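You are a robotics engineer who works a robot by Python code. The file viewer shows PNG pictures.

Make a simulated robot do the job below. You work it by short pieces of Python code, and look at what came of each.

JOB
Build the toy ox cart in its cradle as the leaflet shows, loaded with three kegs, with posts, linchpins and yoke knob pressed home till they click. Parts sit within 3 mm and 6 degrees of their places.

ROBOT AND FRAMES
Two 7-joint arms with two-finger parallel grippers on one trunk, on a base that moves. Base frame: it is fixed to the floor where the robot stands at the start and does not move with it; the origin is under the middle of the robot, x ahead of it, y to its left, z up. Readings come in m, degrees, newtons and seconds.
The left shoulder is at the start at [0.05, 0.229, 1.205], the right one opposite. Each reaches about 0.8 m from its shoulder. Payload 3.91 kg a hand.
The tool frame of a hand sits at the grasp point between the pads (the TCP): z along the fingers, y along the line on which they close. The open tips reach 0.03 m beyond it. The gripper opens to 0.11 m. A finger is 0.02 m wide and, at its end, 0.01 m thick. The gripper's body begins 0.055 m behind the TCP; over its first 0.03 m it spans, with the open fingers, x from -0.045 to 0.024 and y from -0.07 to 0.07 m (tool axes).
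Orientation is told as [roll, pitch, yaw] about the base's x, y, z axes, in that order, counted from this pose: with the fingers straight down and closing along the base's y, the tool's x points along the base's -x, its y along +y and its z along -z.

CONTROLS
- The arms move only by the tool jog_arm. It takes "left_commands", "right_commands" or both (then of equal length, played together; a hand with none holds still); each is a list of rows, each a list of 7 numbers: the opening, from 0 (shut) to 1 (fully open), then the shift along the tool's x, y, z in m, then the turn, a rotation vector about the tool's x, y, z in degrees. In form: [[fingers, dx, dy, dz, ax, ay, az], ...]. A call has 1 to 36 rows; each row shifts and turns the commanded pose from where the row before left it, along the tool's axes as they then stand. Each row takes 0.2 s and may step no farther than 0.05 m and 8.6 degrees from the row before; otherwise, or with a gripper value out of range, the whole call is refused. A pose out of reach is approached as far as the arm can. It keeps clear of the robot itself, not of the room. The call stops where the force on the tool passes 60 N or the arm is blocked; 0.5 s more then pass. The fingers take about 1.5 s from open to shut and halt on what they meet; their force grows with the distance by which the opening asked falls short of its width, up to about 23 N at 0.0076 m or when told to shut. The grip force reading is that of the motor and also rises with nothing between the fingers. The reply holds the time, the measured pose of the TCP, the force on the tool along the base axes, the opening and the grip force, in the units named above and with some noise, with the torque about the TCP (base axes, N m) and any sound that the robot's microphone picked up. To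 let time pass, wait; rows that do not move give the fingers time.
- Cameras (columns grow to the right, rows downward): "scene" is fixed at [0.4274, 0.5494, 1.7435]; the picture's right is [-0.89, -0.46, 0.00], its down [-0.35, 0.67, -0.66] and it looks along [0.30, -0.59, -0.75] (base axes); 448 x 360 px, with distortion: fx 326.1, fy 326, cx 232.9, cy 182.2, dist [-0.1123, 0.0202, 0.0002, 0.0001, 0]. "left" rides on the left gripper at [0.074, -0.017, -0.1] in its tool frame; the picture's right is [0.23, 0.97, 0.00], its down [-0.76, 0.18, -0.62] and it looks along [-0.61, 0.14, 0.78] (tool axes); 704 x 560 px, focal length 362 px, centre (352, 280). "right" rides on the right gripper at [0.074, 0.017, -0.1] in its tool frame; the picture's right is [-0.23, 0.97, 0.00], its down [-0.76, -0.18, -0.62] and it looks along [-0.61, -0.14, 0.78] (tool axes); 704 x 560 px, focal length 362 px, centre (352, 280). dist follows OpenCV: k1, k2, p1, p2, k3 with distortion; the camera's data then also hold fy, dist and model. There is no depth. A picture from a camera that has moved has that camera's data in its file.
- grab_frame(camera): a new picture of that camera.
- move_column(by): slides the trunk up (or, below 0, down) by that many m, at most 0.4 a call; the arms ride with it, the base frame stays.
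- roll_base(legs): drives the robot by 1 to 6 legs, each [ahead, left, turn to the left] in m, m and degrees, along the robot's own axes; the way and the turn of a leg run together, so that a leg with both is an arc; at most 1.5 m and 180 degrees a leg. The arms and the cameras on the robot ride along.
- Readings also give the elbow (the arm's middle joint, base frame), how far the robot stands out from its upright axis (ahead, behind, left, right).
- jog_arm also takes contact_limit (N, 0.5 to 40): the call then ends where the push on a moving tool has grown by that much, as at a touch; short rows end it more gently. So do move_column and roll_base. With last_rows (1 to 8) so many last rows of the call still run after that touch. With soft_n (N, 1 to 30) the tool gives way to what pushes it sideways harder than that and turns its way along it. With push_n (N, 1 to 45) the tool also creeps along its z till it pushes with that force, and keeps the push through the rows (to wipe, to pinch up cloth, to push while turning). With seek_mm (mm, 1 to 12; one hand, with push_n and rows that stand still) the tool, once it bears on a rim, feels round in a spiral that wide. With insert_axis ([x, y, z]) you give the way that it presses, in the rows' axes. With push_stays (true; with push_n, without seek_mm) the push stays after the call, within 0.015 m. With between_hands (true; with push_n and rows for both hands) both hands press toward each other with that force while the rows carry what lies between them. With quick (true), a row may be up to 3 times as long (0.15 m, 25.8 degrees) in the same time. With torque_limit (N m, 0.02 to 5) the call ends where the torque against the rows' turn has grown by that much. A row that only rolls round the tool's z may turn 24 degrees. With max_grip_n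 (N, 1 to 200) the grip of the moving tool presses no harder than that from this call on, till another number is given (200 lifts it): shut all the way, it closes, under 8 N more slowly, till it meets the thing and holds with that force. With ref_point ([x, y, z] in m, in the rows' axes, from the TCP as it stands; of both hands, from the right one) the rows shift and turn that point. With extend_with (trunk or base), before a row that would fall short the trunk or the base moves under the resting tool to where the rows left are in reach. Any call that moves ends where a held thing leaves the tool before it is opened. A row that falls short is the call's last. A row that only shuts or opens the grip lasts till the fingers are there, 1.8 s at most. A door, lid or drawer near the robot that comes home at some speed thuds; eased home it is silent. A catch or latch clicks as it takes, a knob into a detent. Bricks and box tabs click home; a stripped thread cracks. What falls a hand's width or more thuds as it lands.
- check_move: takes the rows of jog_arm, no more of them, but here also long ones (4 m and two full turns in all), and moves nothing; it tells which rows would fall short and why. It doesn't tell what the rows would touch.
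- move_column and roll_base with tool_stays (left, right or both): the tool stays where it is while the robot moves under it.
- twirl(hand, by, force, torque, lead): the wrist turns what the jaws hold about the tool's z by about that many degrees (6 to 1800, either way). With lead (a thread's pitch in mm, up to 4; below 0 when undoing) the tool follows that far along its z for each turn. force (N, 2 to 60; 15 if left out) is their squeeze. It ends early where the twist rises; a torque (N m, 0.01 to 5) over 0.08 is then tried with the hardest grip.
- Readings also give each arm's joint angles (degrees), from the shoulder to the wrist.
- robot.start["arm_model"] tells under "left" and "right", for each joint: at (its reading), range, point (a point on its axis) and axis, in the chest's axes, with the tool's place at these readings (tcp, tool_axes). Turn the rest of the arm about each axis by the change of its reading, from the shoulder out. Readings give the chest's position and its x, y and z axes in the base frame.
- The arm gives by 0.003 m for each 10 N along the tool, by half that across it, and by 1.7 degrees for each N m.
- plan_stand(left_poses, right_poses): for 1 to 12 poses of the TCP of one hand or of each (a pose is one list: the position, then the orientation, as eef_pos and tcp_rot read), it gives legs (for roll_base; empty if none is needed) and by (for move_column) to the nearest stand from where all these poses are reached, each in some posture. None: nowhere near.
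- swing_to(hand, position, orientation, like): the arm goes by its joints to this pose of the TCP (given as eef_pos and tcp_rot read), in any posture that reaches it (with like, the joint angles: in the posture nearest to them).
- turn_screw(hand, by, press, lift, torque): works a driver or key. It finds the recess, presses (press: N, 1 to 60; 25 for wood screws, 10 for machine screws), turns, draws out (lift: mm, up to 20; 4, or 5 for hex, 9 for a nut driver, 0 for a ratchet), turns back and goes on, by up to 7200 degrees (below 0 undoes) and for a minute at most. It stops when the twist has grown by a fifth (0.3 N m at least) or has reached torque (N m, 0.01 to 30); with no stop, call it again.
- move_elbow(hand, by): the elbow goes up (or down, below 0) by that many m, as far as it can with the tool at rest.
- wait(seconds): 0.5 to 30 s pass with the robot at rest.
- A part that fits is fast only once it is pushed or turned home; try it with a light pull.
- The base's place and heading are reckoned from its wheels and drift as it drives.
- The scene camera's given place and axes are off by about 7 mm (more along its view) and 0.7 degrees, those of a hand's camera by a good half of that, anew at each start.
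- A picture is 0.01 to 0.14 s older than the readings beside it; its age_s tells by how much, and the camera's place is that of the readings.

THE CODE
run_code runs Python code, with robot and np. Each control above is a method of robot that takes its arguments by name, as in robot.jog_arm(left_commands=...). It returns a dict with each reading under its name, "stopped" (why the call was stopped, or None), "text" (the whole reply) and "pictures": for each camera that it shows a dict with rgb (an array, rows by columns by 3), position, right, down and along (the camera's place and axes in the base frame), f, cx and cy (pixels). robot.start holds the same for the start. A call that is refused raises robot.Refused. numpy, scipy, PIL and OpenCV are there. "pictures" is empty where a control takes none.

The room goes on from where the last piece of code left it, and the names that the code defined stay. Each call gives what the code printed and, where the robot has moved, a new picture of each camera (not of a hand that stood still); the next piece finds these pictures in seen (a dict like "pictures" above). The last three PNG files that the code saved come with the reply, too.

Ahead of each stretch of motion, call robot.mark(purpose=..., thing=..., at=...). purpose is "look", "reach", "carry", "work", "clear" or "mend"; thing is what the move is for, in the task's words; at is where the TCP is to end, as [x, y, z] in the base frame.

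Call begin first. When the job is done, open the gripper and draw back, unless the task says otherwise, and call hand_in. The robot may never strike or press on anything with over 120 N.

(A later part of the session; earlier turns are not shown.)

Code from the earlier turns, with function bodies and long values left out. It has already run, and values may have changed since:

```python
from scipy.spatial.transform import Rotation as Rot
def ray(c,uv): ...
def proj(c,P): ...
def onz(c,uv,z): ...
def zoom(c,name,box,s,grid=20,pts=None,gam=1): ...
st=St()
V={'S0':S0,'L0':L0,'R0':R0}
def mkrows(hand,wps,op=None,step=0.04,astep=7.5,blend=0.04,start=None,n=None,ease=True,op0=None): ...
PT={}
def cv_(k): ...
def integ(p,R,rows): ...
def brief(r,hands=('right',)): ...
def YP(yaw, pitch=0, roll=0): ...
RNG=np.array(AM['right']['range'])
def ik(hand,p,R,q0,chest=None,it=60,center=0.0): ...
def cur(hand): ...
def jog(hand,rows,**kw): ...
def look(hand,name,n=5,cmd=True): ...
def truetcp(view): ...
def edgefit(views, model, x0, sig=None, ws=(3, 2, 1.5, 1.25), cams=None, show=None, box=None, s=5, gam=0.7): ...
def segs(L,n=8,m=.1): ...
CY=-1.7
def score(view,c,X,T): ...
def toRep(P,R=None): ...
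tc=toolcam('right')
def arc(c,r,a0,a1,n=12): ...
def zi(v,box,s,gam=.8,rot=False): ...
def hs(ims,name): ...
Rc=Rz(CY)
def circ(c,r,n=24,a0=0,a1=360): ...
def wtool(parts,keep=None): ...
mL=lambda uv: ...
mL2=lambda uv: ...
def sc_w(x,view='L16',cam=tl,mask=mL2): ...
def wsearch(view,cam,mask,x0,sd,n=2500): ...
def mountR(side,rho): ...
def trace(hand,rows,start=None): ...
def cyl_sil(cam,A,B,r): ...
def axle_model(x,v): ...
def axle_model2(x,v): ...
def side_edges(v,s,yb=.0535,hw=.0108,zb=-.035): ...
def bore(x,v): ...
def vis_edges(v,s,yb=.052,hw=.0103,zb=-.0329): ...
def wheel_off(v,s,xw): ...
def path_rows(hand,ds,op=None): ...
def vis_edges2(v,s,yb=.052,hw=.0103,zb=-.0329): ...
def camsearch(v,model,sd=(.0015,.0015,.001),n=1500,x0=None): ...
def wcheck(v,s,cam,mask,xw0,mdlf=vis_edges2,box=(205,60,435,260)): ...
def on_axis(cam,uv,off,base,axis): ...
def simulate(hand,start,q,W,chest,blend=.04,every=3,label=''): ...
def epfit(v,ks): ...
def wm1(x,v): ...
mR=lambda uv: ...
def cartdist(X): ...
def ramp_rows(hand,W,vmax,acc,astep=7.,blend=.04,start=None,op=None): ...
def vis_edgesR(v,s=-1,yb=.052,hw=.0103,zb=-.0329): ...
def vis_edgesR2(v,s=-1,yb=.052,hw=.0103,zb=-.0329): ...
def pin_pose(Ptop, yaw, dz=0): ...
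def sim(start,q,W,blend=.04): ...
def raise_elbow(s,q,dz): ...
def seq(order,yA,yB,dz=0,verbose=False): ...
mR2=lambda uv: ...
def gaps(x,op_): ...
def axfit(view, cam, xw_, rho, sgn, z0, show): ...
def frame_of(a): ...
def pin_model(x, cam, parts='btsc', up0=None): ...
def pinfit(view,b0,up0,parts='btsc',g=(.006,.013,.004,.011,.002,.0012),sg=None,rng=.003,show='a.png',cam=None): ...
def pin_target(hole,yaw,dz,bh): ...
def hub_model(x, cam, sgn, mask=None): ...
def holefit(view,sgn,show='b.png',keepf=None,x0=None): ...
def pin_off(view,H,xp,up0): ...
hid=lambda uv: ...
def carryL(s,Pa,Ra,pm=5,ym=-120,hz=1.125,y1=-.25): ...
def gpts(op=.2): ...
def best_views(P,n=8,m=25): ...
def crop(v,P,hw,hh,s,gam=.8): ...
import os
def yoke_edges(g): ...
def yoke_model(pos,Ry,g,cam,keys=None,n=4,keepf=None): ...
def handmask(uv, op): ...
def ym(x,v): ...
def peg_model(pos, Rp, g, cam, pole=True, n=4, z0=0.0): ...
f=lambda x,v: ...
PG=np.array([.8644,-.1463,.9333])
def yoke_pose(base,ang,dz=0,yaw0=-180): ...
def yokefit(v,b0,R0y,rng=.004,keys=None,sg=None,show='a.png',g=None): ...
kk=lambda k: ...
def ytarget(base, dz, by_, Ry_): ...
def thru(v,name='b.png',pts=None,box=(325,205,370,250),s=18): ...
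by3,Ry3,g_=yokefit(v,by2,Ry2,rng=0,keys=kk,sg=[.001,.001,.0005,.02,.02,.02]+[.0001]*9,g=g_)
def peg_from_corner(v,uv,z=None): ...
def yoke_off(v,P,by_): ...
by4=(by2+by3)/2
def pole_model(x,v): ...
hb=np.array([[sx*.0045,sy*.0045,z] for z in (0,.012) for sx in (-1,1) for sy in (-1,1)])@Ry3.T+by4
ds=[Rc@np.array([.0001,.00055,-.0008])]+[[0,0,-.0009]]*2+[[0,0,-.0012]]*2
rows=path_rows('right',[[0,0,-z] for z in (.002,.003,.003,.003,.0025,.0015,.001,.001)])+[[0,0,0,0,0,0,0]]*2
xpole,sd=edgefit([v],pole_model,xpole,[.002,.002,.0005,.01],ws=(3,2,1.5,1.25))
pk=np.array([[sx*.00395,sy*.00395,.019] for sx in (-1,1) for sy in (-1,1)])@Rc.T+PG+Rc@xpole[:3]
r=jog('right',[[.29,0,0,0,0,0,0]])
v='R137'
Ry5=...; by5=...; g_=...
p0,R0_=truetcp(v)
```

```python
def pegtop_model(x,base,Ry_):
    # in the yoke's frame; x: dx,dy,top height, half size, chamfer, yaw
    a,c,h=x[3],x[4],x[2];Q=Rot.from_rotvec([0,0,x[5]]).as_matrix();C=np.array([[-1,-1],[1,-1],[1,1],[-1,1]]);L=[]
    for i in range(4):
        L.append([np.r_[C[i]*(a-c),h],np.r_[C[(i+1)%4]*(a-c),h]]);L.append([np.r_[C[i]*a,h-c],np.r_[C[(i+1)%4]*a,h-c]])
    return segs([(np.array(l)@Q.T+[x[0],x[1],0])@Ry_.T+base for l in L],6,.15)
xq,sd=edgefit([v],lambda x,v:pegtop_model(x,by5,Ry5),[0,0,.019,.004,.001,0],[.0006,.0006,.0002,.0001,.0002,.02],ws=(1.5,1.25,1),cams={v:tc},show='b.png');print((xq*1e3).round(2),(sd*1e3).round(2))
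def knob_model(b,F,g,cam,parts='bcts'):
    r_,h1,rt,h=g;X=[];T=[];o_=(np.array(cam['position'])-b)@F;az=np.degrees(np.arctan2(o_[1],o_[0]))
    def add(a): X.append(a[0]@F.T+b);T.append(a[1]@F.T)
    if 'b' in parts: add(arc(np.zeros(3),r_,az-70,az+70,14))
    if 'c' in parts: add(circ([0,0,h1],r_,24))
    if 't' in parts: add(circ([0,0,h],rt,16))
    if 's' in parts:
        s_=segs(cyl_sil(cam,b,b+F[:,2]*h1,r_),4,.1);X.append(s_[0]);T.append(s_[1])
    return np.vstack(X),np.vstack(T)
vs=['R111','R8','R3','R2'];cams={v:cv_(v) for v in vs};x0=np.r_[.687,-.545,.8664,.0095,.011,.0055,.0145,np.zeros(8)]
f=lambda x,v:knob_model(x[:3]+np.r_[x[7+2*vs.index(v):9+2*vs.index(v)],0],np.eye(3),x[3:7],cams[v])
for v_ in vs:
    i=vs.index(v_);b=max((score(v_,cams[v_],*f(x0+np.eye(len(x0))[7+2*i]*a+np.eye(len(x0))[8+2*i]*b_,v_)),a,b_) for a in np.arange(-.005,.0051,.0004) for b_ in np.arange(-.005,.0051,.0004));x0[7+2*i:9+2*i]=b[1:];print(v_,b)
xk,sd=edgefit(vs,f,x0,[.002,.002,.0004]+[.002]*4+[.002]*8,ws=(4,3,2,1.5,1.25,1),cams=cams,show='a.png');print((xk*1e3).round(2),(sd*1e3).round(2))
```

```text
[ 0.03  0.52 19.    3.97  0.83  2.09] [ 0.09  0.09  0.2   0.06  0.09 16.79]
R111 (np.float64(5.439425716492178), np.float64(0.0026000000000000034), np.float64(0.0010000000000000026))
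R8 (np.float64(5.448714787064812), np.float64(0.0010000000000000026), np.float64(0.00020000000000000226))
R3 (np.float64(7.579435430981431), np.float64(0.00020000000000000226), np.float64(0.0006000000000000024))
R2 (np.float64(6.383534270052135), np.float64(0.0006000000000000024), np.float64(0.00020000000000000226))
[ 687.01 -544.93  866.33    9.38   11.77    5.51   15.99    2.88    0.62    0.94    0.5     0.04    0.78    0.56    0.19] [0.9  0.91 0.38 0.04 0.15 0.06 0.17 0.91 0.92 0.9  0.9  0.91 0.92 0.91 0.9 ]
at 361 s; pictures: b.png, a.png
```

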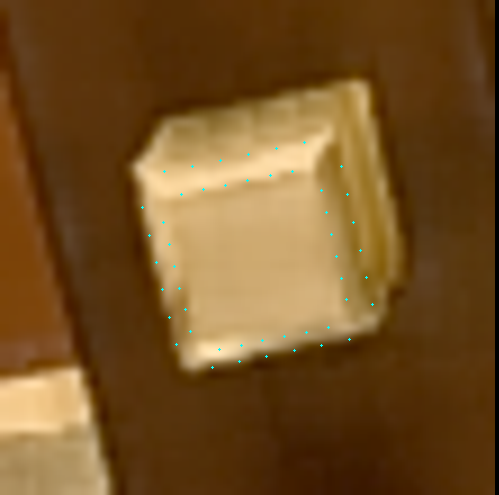

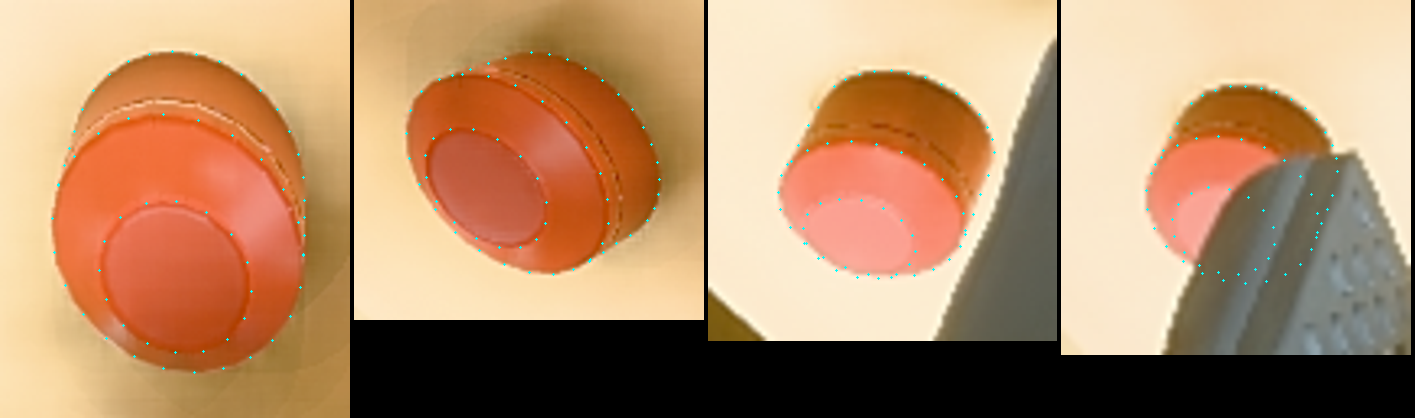

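```python
gk=xk[3:7].copy();KN=np.array([.6885,-.5443,.8664]);TK=10;pq=xq.copy()
def knob_pose(base,dz=0):
    Rw=YP(-90+CY,TK);zt=.0012+.0096*np.sin(np.radians(TK));c=np.array(base)+[0,0,.0075];k=(.0075-zt)/np.cos(np.radians(TK));return c-Rw@[0,0,.0302-k]+[0,0,dz],Rw
s0=cur('right');q0=ik('right',*s0,st.last['right_joint angles'])[0]
Pk,Rk=toRep(*knob_pose(KN,.017))
pre=path_rows('right',[[0,0,.006],[0,-.001,.012]]);s1=integ(*s0,pre)
W=[(s1[0]+[0,-.01,.03],s0[1]),([.83,-.27,1.01],s0[1]),(Pk+[0,.005,.045],Rk),(Pk,Rk)]
rows=pre+mkrows('right',W,start=s1,step=.04);tr=trace('right',rows);q=q0;em=0;mg=999
for p_,R_x in tr:
    q,e,pts=ik('right',p_,R_x,q);em=max(em,e);mg=min(mg,(q-RNG[:,0]).min(),(RNG[:,1]-q).min())
print(len(rows),q.round(0),'e %.4f mg %.1f'%(em,mg),pts[3].round(2),[int(1e3*cartdist(p_+gpts(r_[0])@R_x.T)) for (p_,R_x),r_ in zip(tr,rows)],[p_.round(3) for p_,_ in tr[:6]])
ck=robot.check_move(right_commands=rows)['text'];print(ck)
if 'every row is in reach' in ck and em<.002:
    robot.mark(purpose='reach',thing='yoke knob',at=list(map(float,Pk)))
    r=jog('right',rows);brief(r)
    v='R138';look('right',v)
def knobfit(v,b0,up0,rng=.004,parts='bcts',sg=None,keepf=None,show='a.png',g=None):
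    F=frame_of(up0);g=gk if g is None else g
    f0=lambda x:knob_model(b0+F@x[:3],F@Rot.from_rotvec([x[3],x[4],0]).as_matrix(),x[5:],tc,parts);x0=np.r_[np.zeros(5),g]
    keep=keepf(proj(tc,f0(x0)[0])) if keepf else slice(None);f=lambda x,v=0:[a[keep] for a in f0(x)]
    if rng:
        b=max((score(v,tc,*f(x0+np.r_[a,b_,np.zeros(7)])),a,b_) for a in np.arange(-rng,rng+1e-6,.0003) for b_ in np.arange(-rng,rng+1e-6,.0003));x0[:2]=b[1:]
    x,sd=edgefit([v],f,x0,sg or [.002,.002,.0006,.003,.003,.0001,.0002,.0002,.0002],ws=(2,1.5,1.25,1),cams={v:tc},show=show,gam=.8)
    print(v,'knob',(x[:3]*1e3).round(2),'tilt',np.degrees(x[3:5]).round(2),'g',(x[5:]*1e3).round(2));return b0+F@x[:3],(F@Rot.from_rotvec([x[3],x[4],0]).as_matrix())[:,2],x[5:]
p0,R0_=truetcp(v);up0=R0_.T@[0,0,1];bk,uk,gk_=knobfit(v,(KN-p0)@R0_,up0)
Pd,Rd=knob_pose(KN);bdk=(KN-Pd)@Rd;print('dd',(bk-bdk)*1e3,'world',p0+R0_@bk)
```

```text
16 [  83.   85. -102.   80.  -77.   73.  -97.] e 0.0000 mg 34.4 [ 0.41 -0.53  1.2 ] [22, 22, 21, 14, 30, 62, 70, 81, 105, 134, 164, 195, 227, 257, 253, 249] [array([ 0.866, -0.151,  0.974]), array([ 0.866, -0.152,  0.986]), array([ 0.865, -0.161,  1.007]), array([ 0.854, -0.196,  1.014]), array([ 0.843, -0.232,  1.012]), array([ 0.829, -0.267,  1.009])]
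every row is in reach
t=364.7 stopped=None err=[ 2.1 -1.9 -1.5] [ 0.3 -0.   0.1]
 right p=[0.691, -0.5486, 0.9153] rot=[0.1, 10.2, -91.5] F=[-0.9, -0.7, -1.5] T=[-0.02, -0.05, -0.02] w=0.0313 g=0.2 q=[78.4, 85.3, -96.7, 79.5, -76.8, 72.9, -97.7]
 | right joints allow a turn about the tool's z of: [270.0, -70.0] chest [0.3127, 0.0038, 1.2063]
R138 knob [ 0.83  0.27 -0.02] tilt [ 0.01 -0.01] g [ 9.4  11.68  5.34 16.05]
dd [-1.0756 -1.4231 16.3639] world [ 0.6883 -0.5435  0.8664]
at 365 s; pictures: scene, right, a.png
```

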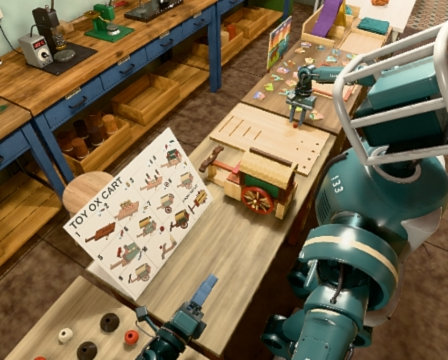

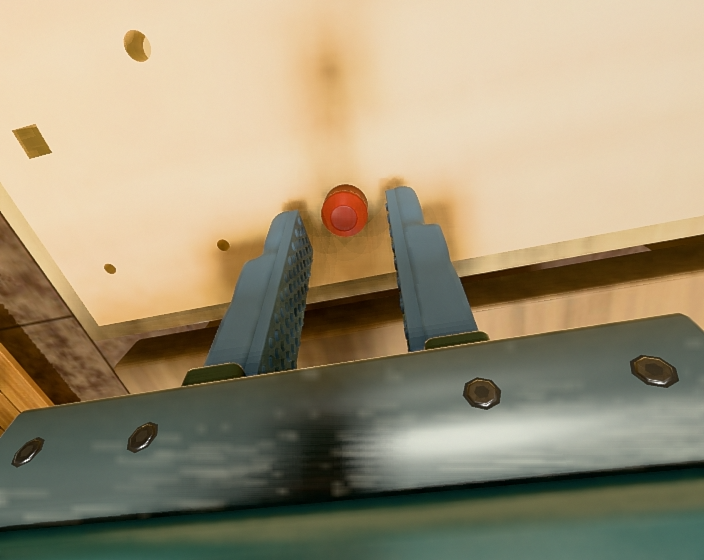

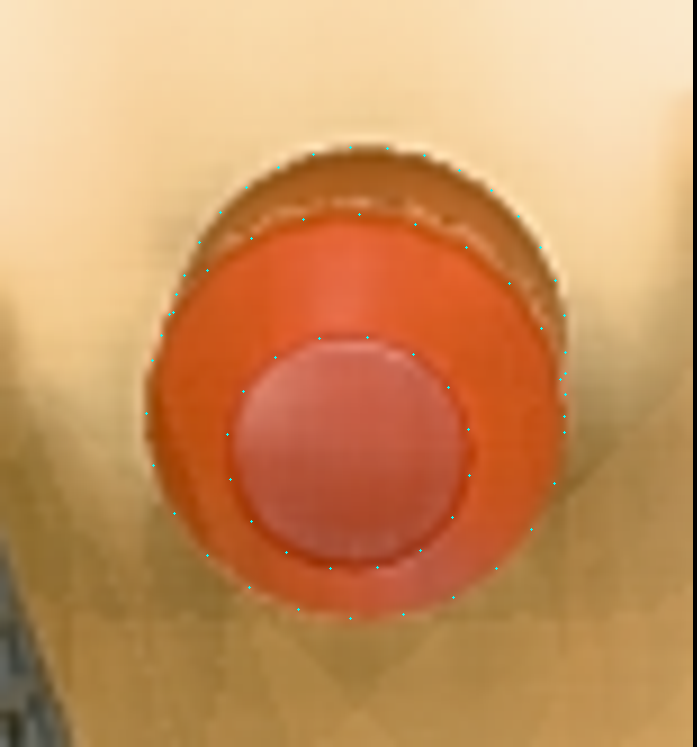

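```python
dd=bk-bdk;p,R=cur('right');dd=dd+R.T@[0,0,.0003]
robot.mark(purpose='reach',thing='yoke knob',at=list(map(float,p+R@dd)))
rows=[[o,*map(float,dd*w),0,0,0] for w,o in ((.45,.26),(.35,.24),(.2,.24))]
r=jog('right',rows);brief(r)
v='R139';look('right',v);p0,R0_=truetcp(v);up0=R0_.T@[0,0,1];bk1,uk1,gk_=knobfit(v,bdk,up0,rng=.002);print('dd',(bk1-bdk)*1e3,'world',p0+R0_@bk1)
```

```text
t=365.6 stopped=None err=[ 2.4 -0.9 -0.1] [ 0.2 -0.2  0.2]
 right p=[0.6907, -0.5472, 0.8999] rot=[0.1, 10.2, -91.5] F=[0.3, -0.6, -0.5] T=[0.05, 0.0, 0.03] w=0.0264 g=0.0 q=[76.6, 84.7, -97.5, 79.2, -76.4, 70.3, -98.0]
 | right joints allow a turn about the tool's z of: [270.0, -70.0] chest [0.3127, 0.0038, 1.2062]
R139 knob [ 0.55 -0.49 -0.24] tilt [-0.    0.03] g [ 9.33 11.68  5.43 15.98]
dd [0.4977 0.4842 0.333 ] world [ 0.6893 -0.5429  0.8671]
at 366 s; pictures: scene, right, a.png
```

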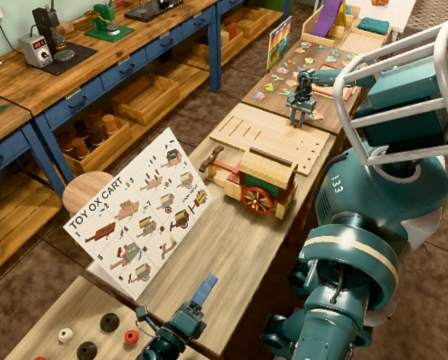

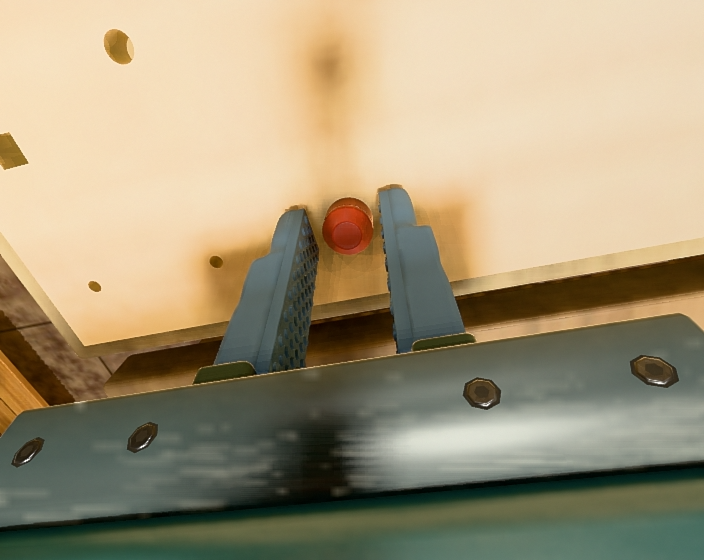

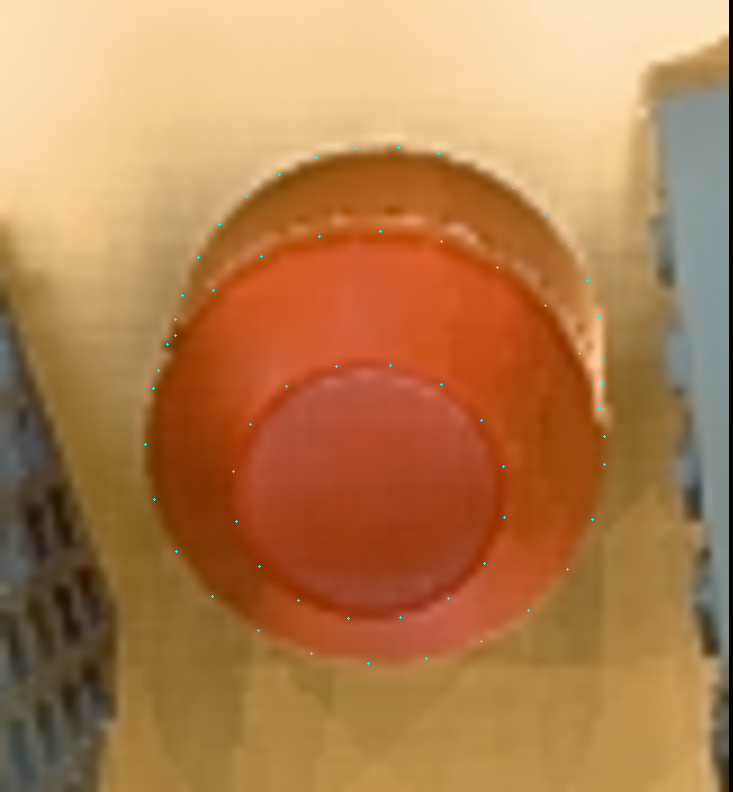

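```python
r=jog('right',[[0,0,0,0,0,0,0]]);brief(r)
v='R140';look('right',v);kf=lambda uv:(uv[:,0]<366)&(uv[:,0]>326)
bk2,uk2,gk_=knobfit(v,bk1,up0,rng=.001,keepf=kf,sg=[.002,.002,.0003,.02,.02,.0001,.0001,.0001,.0001]);print(bk2*1e3,uk2,up0)
PGm=np.array([.8650,-.1448,.9345])
Rw=YP(-90+CY,TK);Pp,Rp=toRep(PGm+[0,0,.019+.008]-Rw@bk2,Rw);print(Pp)
s0=cur('right');pre=path_rows('right',[[0,0,z] for z in (.002,.004,.007)]);s1=integ(*s0,pre)
W=[(s1[0]+[0,0,.035],s0[1]),([.84,-.27,1.012],Rp),(Pp+[0,0,.02],Rp),(Pp,Rp)]
rows=pre+ramp_rows('right',W,.032,.3,start=s1);tr=trace('right',rows)
print(len(rows),[int(1e3*cartdist(p_+gpts(.18)@R_x.T)) for p_,R_x in tr],[(p_+R_x@bk2).round(3) for p_,R_x in tr[-9:]],(Pp+gpts(.18)@Rp.T).max(0))
print(robot.check_move(right_commands=rows)['text']);print(PT['leafBR'])
```

```text
t=366.2 stopped=None err=[ 2.4 -0.9 -0.1] [ 0.2 -0.2  0.2]
 right p=[0.6907, -0.5472, 0.8999] rot=[0.1, 10.2, -91.5] F=[0.1, 0.0, -0.4] T=[-0.02, 0.04, 0.0] w=0.0184 g=22.6 q=[76.6, 84.7, -97.5, 79.2, -76.4, 70.3, -98.0]
 | left_mean force: [0.21, -0.23, 0.14]
 | right_mean force: [-0.24, 0.33, 0.05]
 | right joints allow a turn about the tool's z of: [270.0, -70.0] chest [0.3126, 0.0039, 1.2062]
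R140 knob [-0.35  0.24 -0.02] tilt [0.06 0.35] g [ 9.39 11.75  5.46 15.99]
[-1.1498  0.2466 33.1711] [ 0.1829  0.0037 -0.9831] [ 0.177   0.0026 -0.9842]
[ 0.8655 -0.1473  0.9944]
21 [242, 243, 246, 250, 255, 244, 217, 190, 163, 136, 110, 86, 68, 61, 68, 39, 13, 14, 19, 21, 21] [array([ 0.805, -0.329,  0.964]), array([ 0.82 , -0.302,  0.971]), array([ 0.834, -0.274,  0.976]), array([ 0.844, -0.245,  0.979]), array([ 0.851, -0.215,  0.98 ]), array([ 0.857, -0.184,  0.981]), array([ 0.863, -0.157,  0.98 ]), array([ 0.866, -0.143,  0.971]), array([ 0.866, -0.143,  0.962])] [ 0.9359 -0.0633  1.1398]
every row is in reach
[ 0.8049 -0.0492  0.8537]
at 366 s; pictures: scene, right, a.png
```

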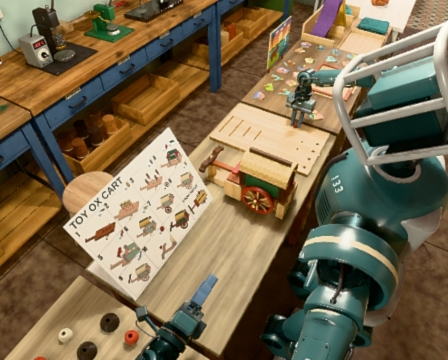

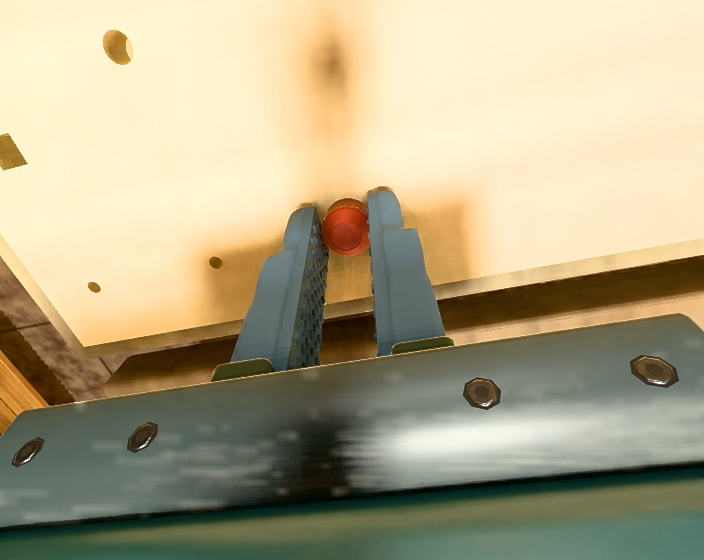

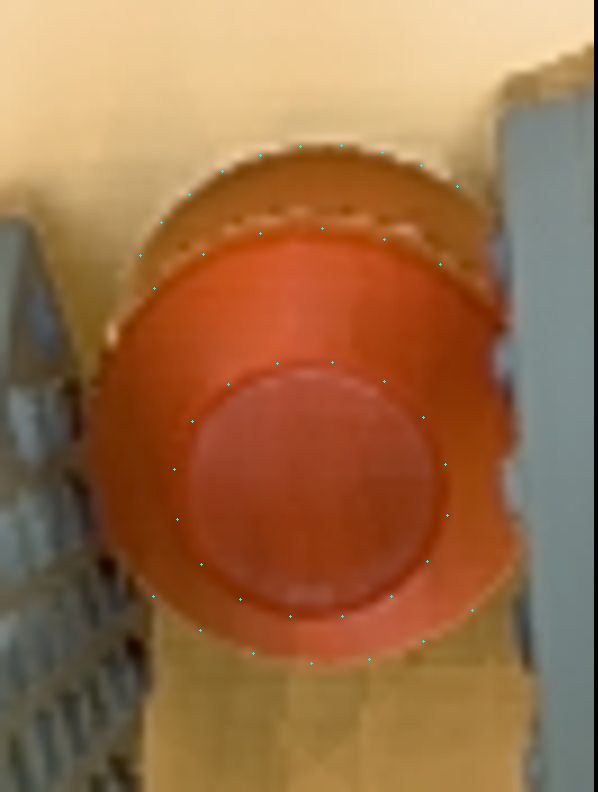

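```python
cs=cv_('S0');print(proj(cs,PT['leafBR']))
zoom(V['S0'],'a.png',(50,110,240,320),4.5,10)
c=cv_('R137');print(proj(c,PT['leafBR']+[.001,.001,0]));zoom(V['R137'],'b.png',(180,0,280,70),8,10)
```

```text
[212.588  198.8735]
[213.4187  46.473 ]
at 366 s; pictures: a.png, b.png
```

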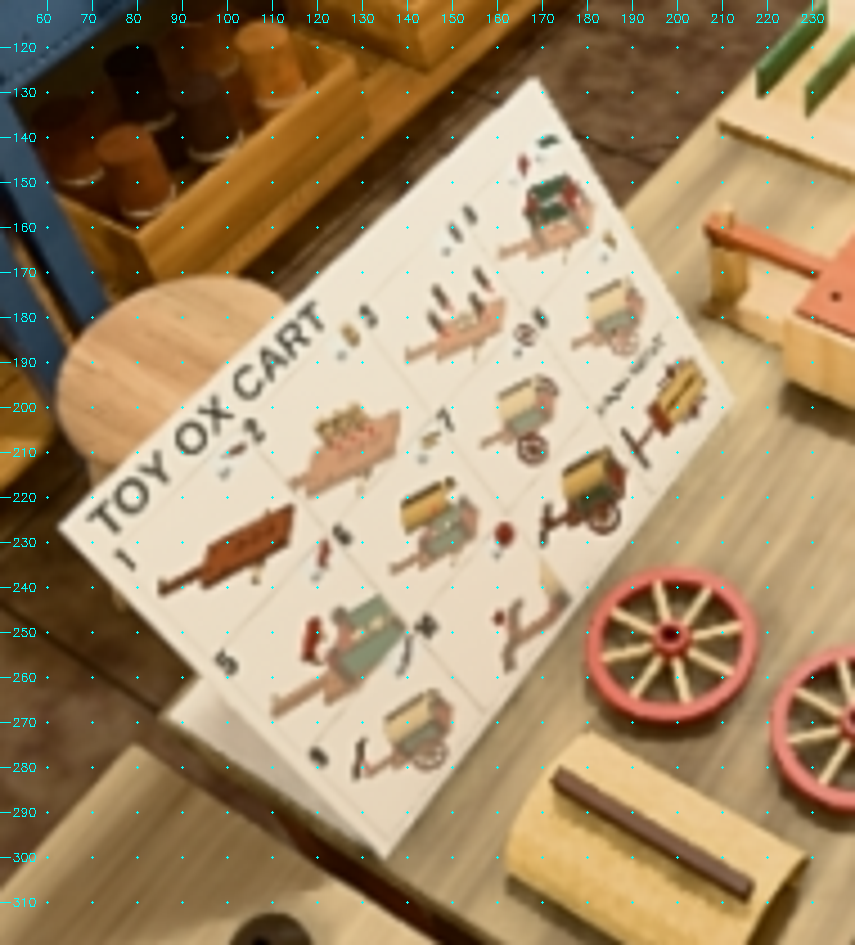

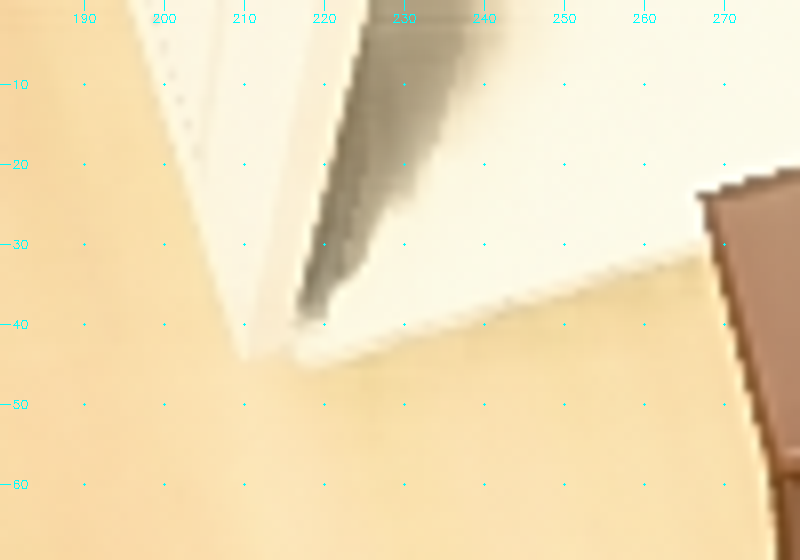

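```python
BR=onz(cs,(212.5,200),.853);BL=onz(cs,(135,300),.853);e=(BL-BR)/np.linalg.norm(BL-BR);o=np.array(cs['position'])
def onplane(uv,P0): d=ray(cs,uv);return o+d*((P0-o)@e)/(d@e)
print(BR,BL,onplane((168,126.5),BR),onplane((62.5,226.5),BL))
print(onz(c,(220,45),.853),onz(c,(266,30),.853),onz(c,(300,20),.853))
print('camera at target',Pp+Rp@[.074,.017,-.1])
```

```text
[ 0.8029 -0.0452  0.853 ] [0.8163 0.3689 0.853 ] [ 0.952  -0.05    1.1173] [0.9727 0.3639 1.1037]
[ 0.8095 -0.0484  0.853 ] [ 0.8366 -0.0486  0.853 ] [ 0.8557 -0.0493  0.853 ]
camera at target [ 0.8841 -0.0923  1.1057]
at 366 s; pictures: none, as the robot has not moved
```

```python
robot.mark(purpose='carry',thing='yoke knob',at=list(map(float,Pp-[0,0,.008])))
r=jog('right',rows);brief(r)
v='R141';look('right',v);p0,R0_=truetcp(v)
bk3,uk3,gk_=knobfit(v,bk2,uk2,rng=0,keepf=kf,sg=[.001,.001,.0003,.02,.02,.0001,.0001,.0001,.0001],show='b.png')
Ryw=Rc@Rot.from_euler('z',90,degrees=True).as_matrix();gY=g_.copy()
ky=lambda k:(k[0]=='t' and k[2]>=5) or (k[0]=='c' and k[2]>=5) 
def knob_off(v,bk_,show='a.png',rng=.004):
    p0,R0_=truetcp(v);b,Rr,_=yokefit(v,(PGm+[.0005,0,0]-p0)@R0_,R0_.T@Ryw,rng=rng,keys=ky,sg=[.002,.002,.0007,.004,.004,.01]+[.00005]*9,g=gY,show=show)
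    top=b+Rr@[pq[0],pq[1],.019];d=(R0_@(top-bk_))@Rc;print('peg top - knob underside, cart axes',(d*1e3).round(2),'peg world',(p0+R0_@top).round(4));return d
d=knob_off(v,(bk2+bk3)/2)
```

```text
t=370.9 stopped=None err=[ 1.4  0.3 -1.4] [ 0.3 -0.1  0. ]
 right p=[0.8671, -0.1475, 0.9936] rot=[0.1, 10.2, -91.5] F=[-0.8, -0.3, 0.7] T=[-0.02, 0.04, 0.01] w=0.0181 g=22.6 q=[89.8, 32.6, -94.2, 76.3, -81.9, 78.5, -45.6]
 | right joints allow a turn about the tool's z of: [220.0, -120.0] chest [0.3126, 0.0039, 1.2058]
R141 knob [0.04 0.08 0.03] tilt [-0.06 -0.39] g [ 9.43 11.79  5.48 15.98]
R141 yoke [ 0.73 -0.04  0.33] rot [-0.01 -0.03  0.11] g [ 9.9  12.08 17.55 28.56 47.21 58.16 67.61  7.88  4.55]
peg top - knob underside, cart axes [-0.97  0.53 -6.97] peg world [ 0.865  -0.144   0.9538]
at 371 s; pictures: scene, right, b.png, a.png
```

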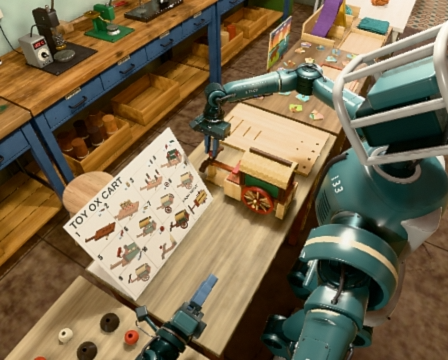

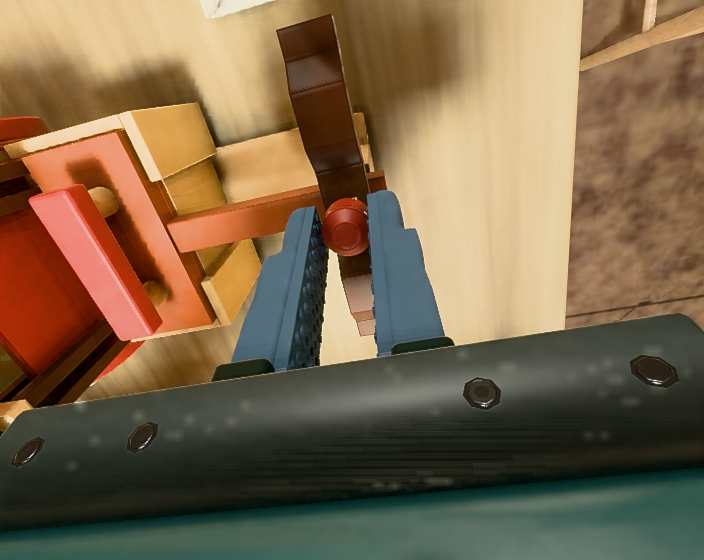

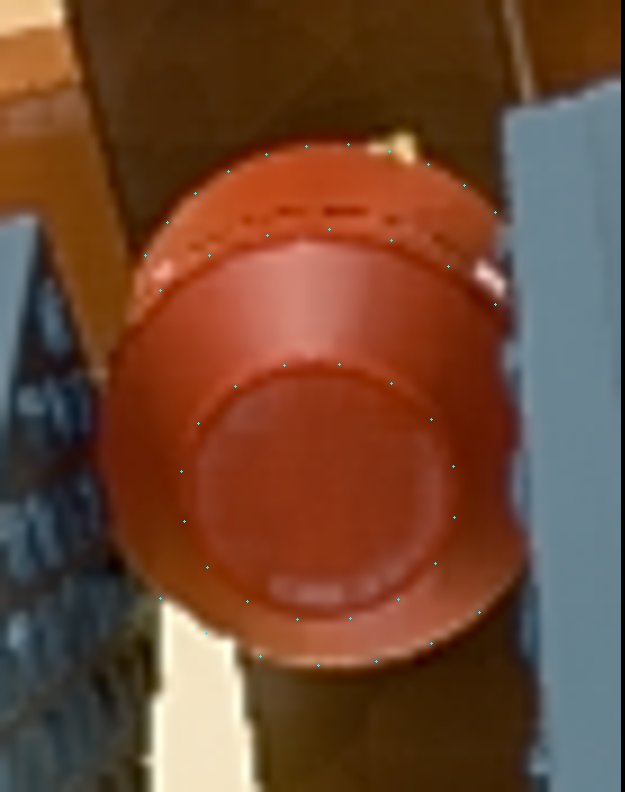

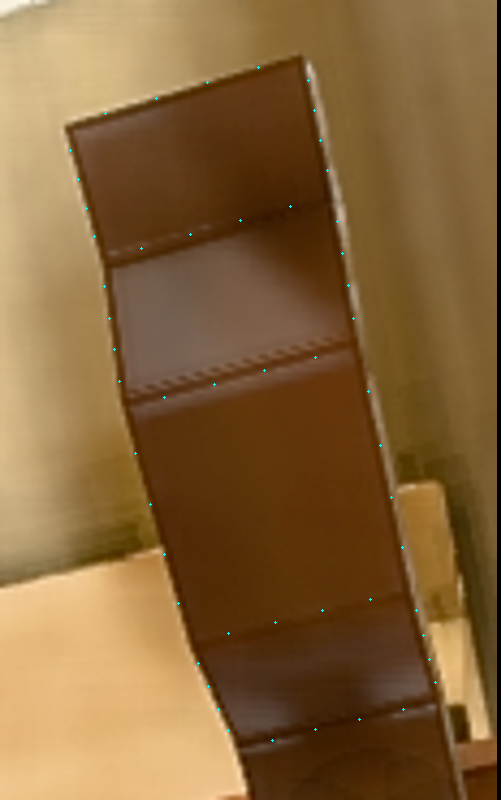

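```python
bkk=(bk2+bk3)/2;dv=Rc@np.array([d[0],d[1],d[2]+.0015])
r=jog('right',path_rows('right',[dv*w for w in (.5,.3,.2)]));brief(r)
v='R142';look('right',v);d=knob_off(v,bkk,rng=.003)
hs([zi('R141',(305,160,395,280),6),zi(v,(305,160,395,280),6)],'b.png');os.remove('tmp.png')
```

```text
t=371.8 stopped=None err=[ 1.6  0.5 -0.1] [ 0.2 -0.2  0.1]
 right p=[0.8671, -0.1484, 0.9876] rot=[0.1, 10.2, -91.5] F=[0.6, 0.1, -0.3] T=[0.01, 0.01, -0.01] w=0.0181 g=22.8 q=[89.3, 32.7, -94.4, 76.6, -82.3, 77.9, -45.4]
 | right joints allow a turn about the tool's z of: [220.0, -120.0] chest [0.3126, 0.0039, 1.2058]
R142 yoke [ 0.79 -0.8   0.12] rot [-0.02 -0.01  0.1 ] g [ 9.88 12.08 17.55 28.56 47.21 58.16 67.61  7.89  4.55]
peg top - knob underside, cart axes [ 0.32  0.48 -1.98] peg world [ 0.8658 -0.144   0.9536]
at 372 s; pictures: scene, right, a.png, b.png
```

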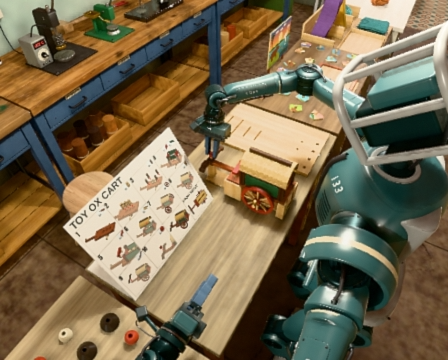

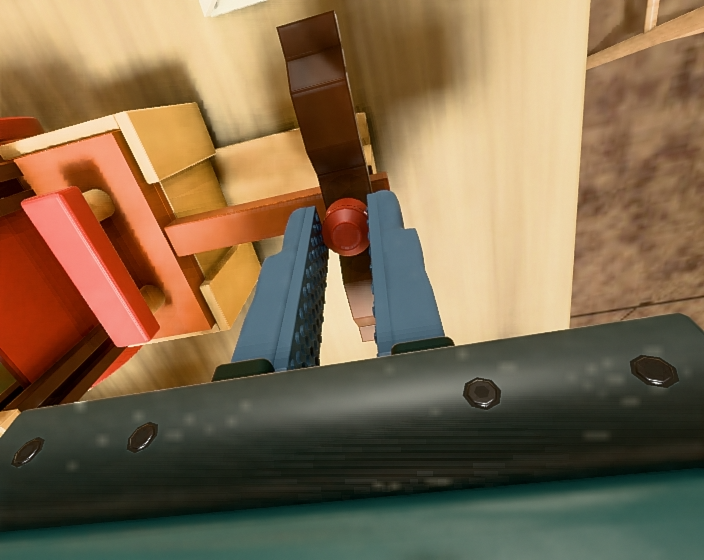

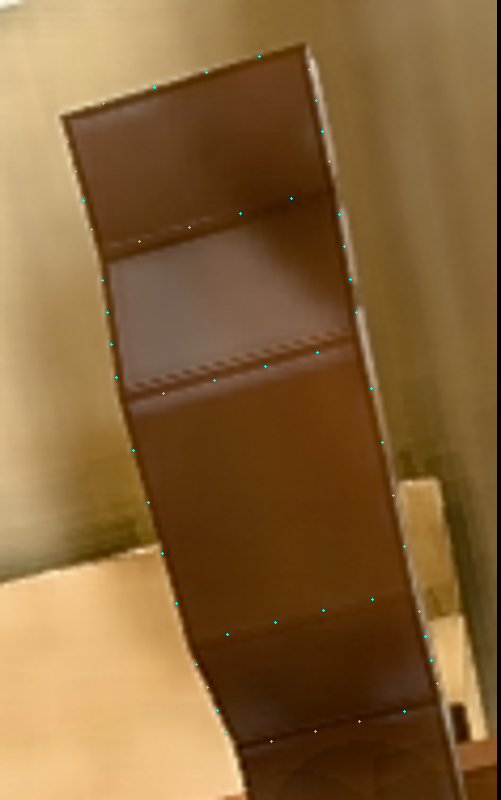

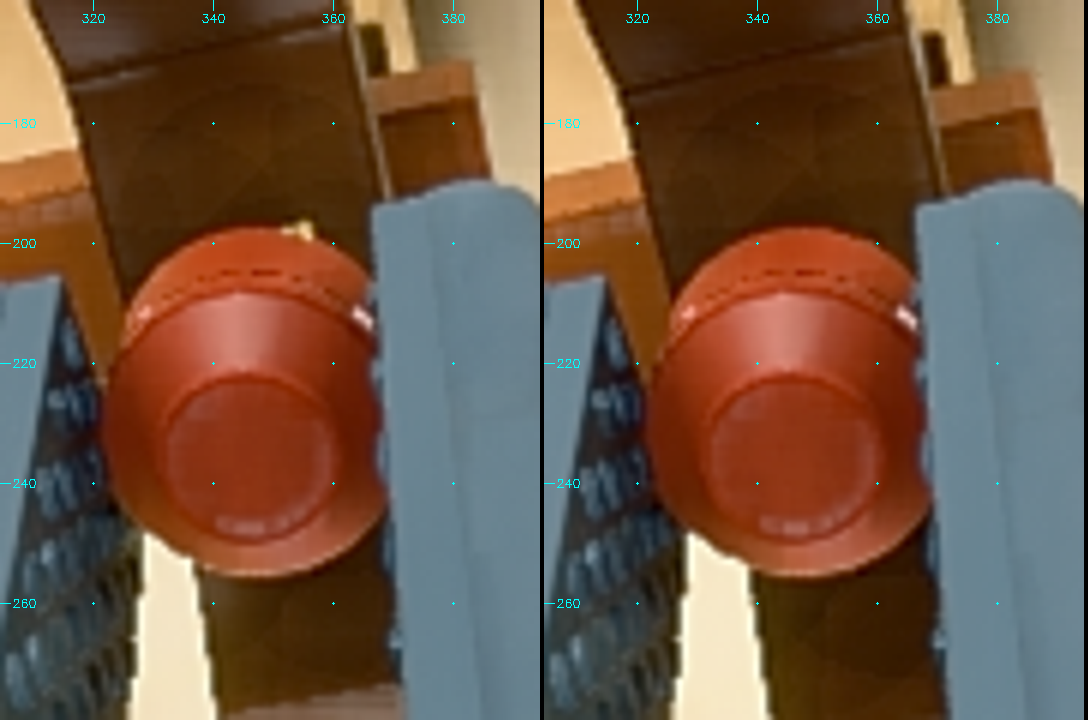

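```python
ds=[Rc@np.array([.0003,.0005,-.0007])]+[[0,0,-.0009]]*2+[[0,0,-.0011]]*2
robot.mark(purpose='work',thing='yoke knob',at=list(map(float,cur('right')[0]+[0,0,-.009])))
c0=cur('right');rows=path_rows('right',ds)+[[0,0,0,0,0,0,0]]*2
r=jog('right',rows,contact_limit=5);brief(r)
v='R143';look('right',v);d=knob_off(v,bkk,rng=.003)
bk4,uk4,_=knobfit(v,bkk,uk2,rng=0,keepf=kf,sg=[.001,.001,.0003,.02,.02,.0001,.0001,.0001,.0001],show='b.png')
```

```text
t=373.4 stopped=None err=[ 2.4 -0.7  0.1] [ 0.2 -0.1  0.1]
 right p=[0.8668, -0.1484, 0.9847] rot=[0.1, 10.2, -91.5] F=[0.2, 0.0, -0.2] T=[-0.02, -0.06, 0.03] w=0.0181 g=22.4 q=[88.8, 32.5, -94.5, 76.2, -82.5, 77.5, -45.7]
 | left_mean force: [0.03, -0.05, -0.35]
 | right_mean force: [0.16, 0.34, 0.1]
 | right joints allow a turn about the tool's z of: [220.0, -120.0] chest [0.3126, 0.0039, 1.2058]
R143 yoke [ 0.33 -0.04  0.56] rot [ 0.01 -0.06  0.03] g [ 9.91 12.08 17.55 28.56 47.21 58.16 67.62  7.88  4.55]
peg top - knob underside, cart axes [-0.78  0.1   2.52] peg world [ 0.865  -0.1444  0.9541]
R143 knob [-0.01  0.06  0.04] tilt [-0.09 -0.19] g [ 9.46 11.79  5.47 15.98]
at 373 s; pictures: scene, right, a.png, b.png
```

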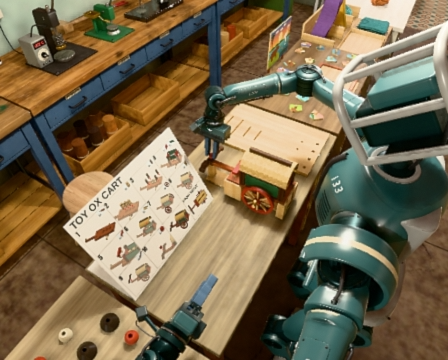

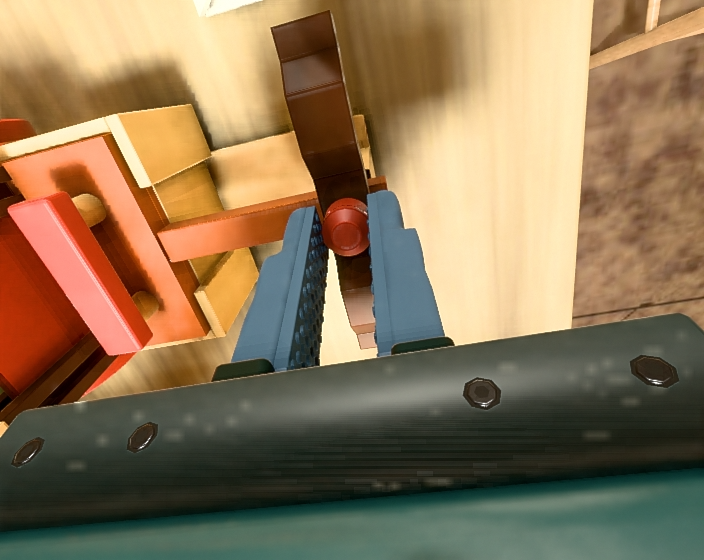

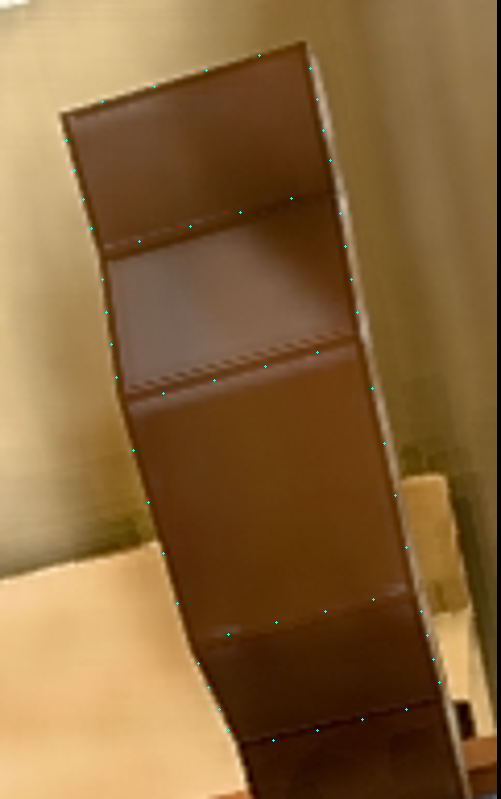

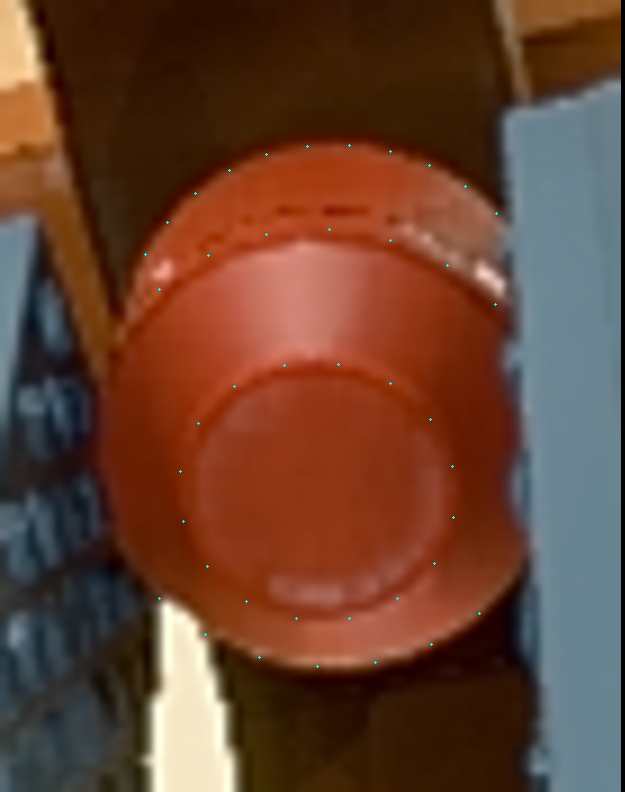

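```python
c0=cur('right');rows=path_rows('right',[Rc@np.array([-.0003,0,-.0012])]+[[0,0,-.0012]]*3+[[0,0,-.001]]*3)+[[0,0,0,0,0,0,0]]*2
r=jog('right',rows,contact_limit=14);brief(r)
if not r['stopped']: st.cmd['right']=integ(*c0,rows)
v='R144';look('right',v,cmd=False);d=knob_off(v,bkk,rng=.003)
bk4,uk4,_=knobfit(v,bkk,uk2,rng=0,keepf=kf,sg=[.001,.001,.001,.02,.02,.0001,.0001,.0001,.0001],show='b.png')
```

```text
t=375.4 stopped=None err=[ 2.3 -0.9  4. ] [ 0.3 -0.2  0. ]
 right p=[0.8671, -0.1475, 0.9807] rot=[0.2, 10.3, -91.4] F=[-1.6, -0.4, 7.2] T=[-0.01, 0.06, -0.01] w=0.0181 g=23.2 q=[88.4, 32.5, -94.6, 76.2, -82.8, 77.0, -45.7]
 | left_mean force: [-0.42, -0.01, 0.12]
 | right_mean force: [-0.91, -0.39, 7.03]
 | right joints allow a turn about the tool's z of: [220.0, -120.0]
 | heard: snap chest [0.3129, 0.0032, 1.2048]
R144 yoke [ 0.18 -1.42  0.53] rot [-0.01 -0.07  0.1 ] g [ 9.9  12.08 17.55 28.56 47.21 58.16 67.62  7.89  4.55]
peg top - knob underside, cart axes [-0.13 -0.03  6.3 ] peg world [ 0.8664 -0.1446  0.954 ]
R144 knob [0.08 0.03 0.3 ] tilt [-0.07 -0.21] g [ 9.44 11.79  5.47 15.98]
at 375 s; pictures: scene, right, a.png, b.png
```

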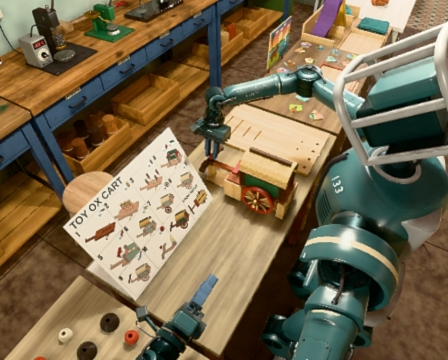

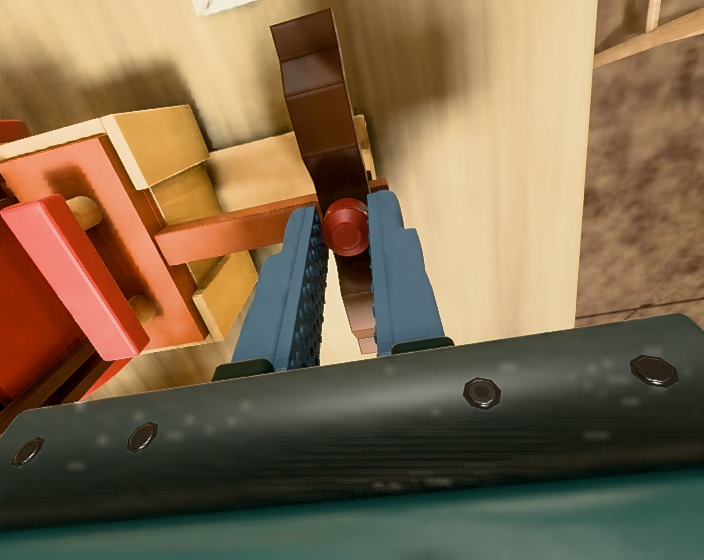

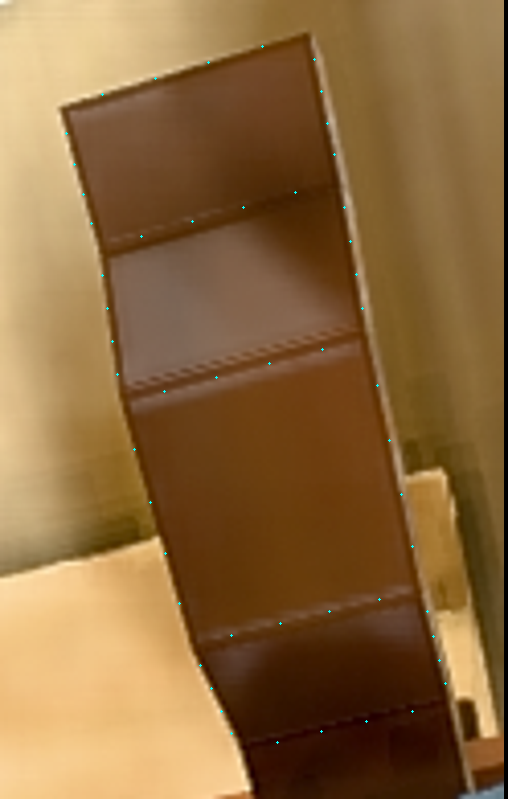

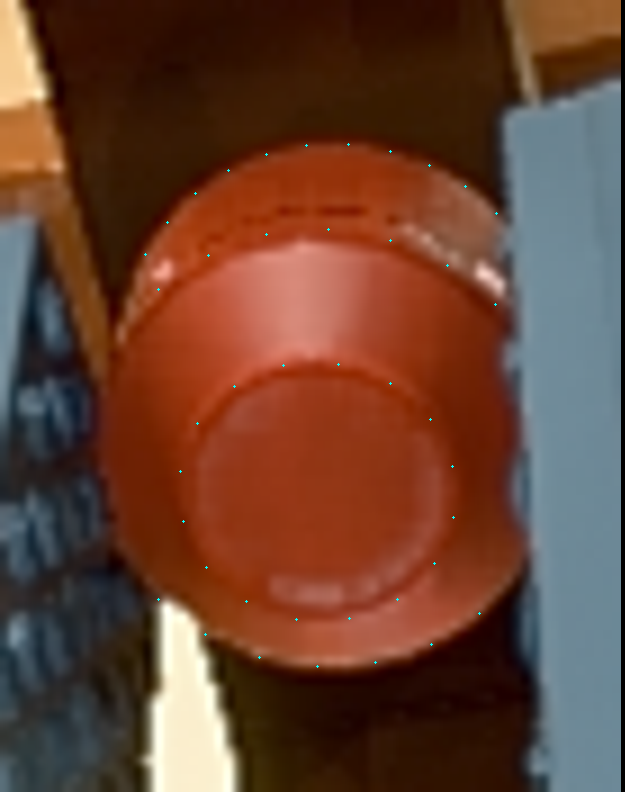

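```python
p,R=cur('right')
robot.mark(purpose='work',thing='yoke knob',at=list(map(float,p+[0,0,.0043])))
r=jog('right',path_rows('right',[[0,0,.0018],[0,0,.0015],[0,0,.001]])+[[0,0,0,0,0,0,0]]*3);brief(r)
v='R145';look('right',v,cmd=False);d=knob_off(v,bkk,rng=.003)
hs([zi('R144',(290,100,410,280),4),zi(v,(290,100,410,280),4)],'b.png');os.remove('tmp.png')
```

```text
t=376.7 stopped=None err=[ 2.3 -0.8 -0.3] [ 0.3 -0.1  0. ]
 right p=[0.8671, -0.1474, 0.9807] rot=[0.1, 10.2, -91.5] F=[0.3, 0.7, -0.5] T=[-0.01, -0.03, 0.02] w=0.0181 g=22.9 q=[88.5, 32.5, -94.6, 76.3, -82.7, 77.1, -45.6]
 | left_mean force: [0.08, -0.09, -0.35]
 | right_mean force: [0.68, 0.3, 0.35]
 | right joints allow a turn about the tool's z of: [220.0, -120.0] chest [0.3134, 0.0042, 1.2048]
R145 yoke [ 0.2  -1.41  0.5 ] rot [-0.01 -0.06  0.07] g [ 9.9  12.08 17.55 28.56 47.21 58.16 67.62  7.89  4.55]
peg top - knob underside, cart axes [-0.11 -0.04  6.29] peg world [ 0.8664 -0.1446  0.954 ]
at 377 s; pictures: scene, a.png, b.png
```

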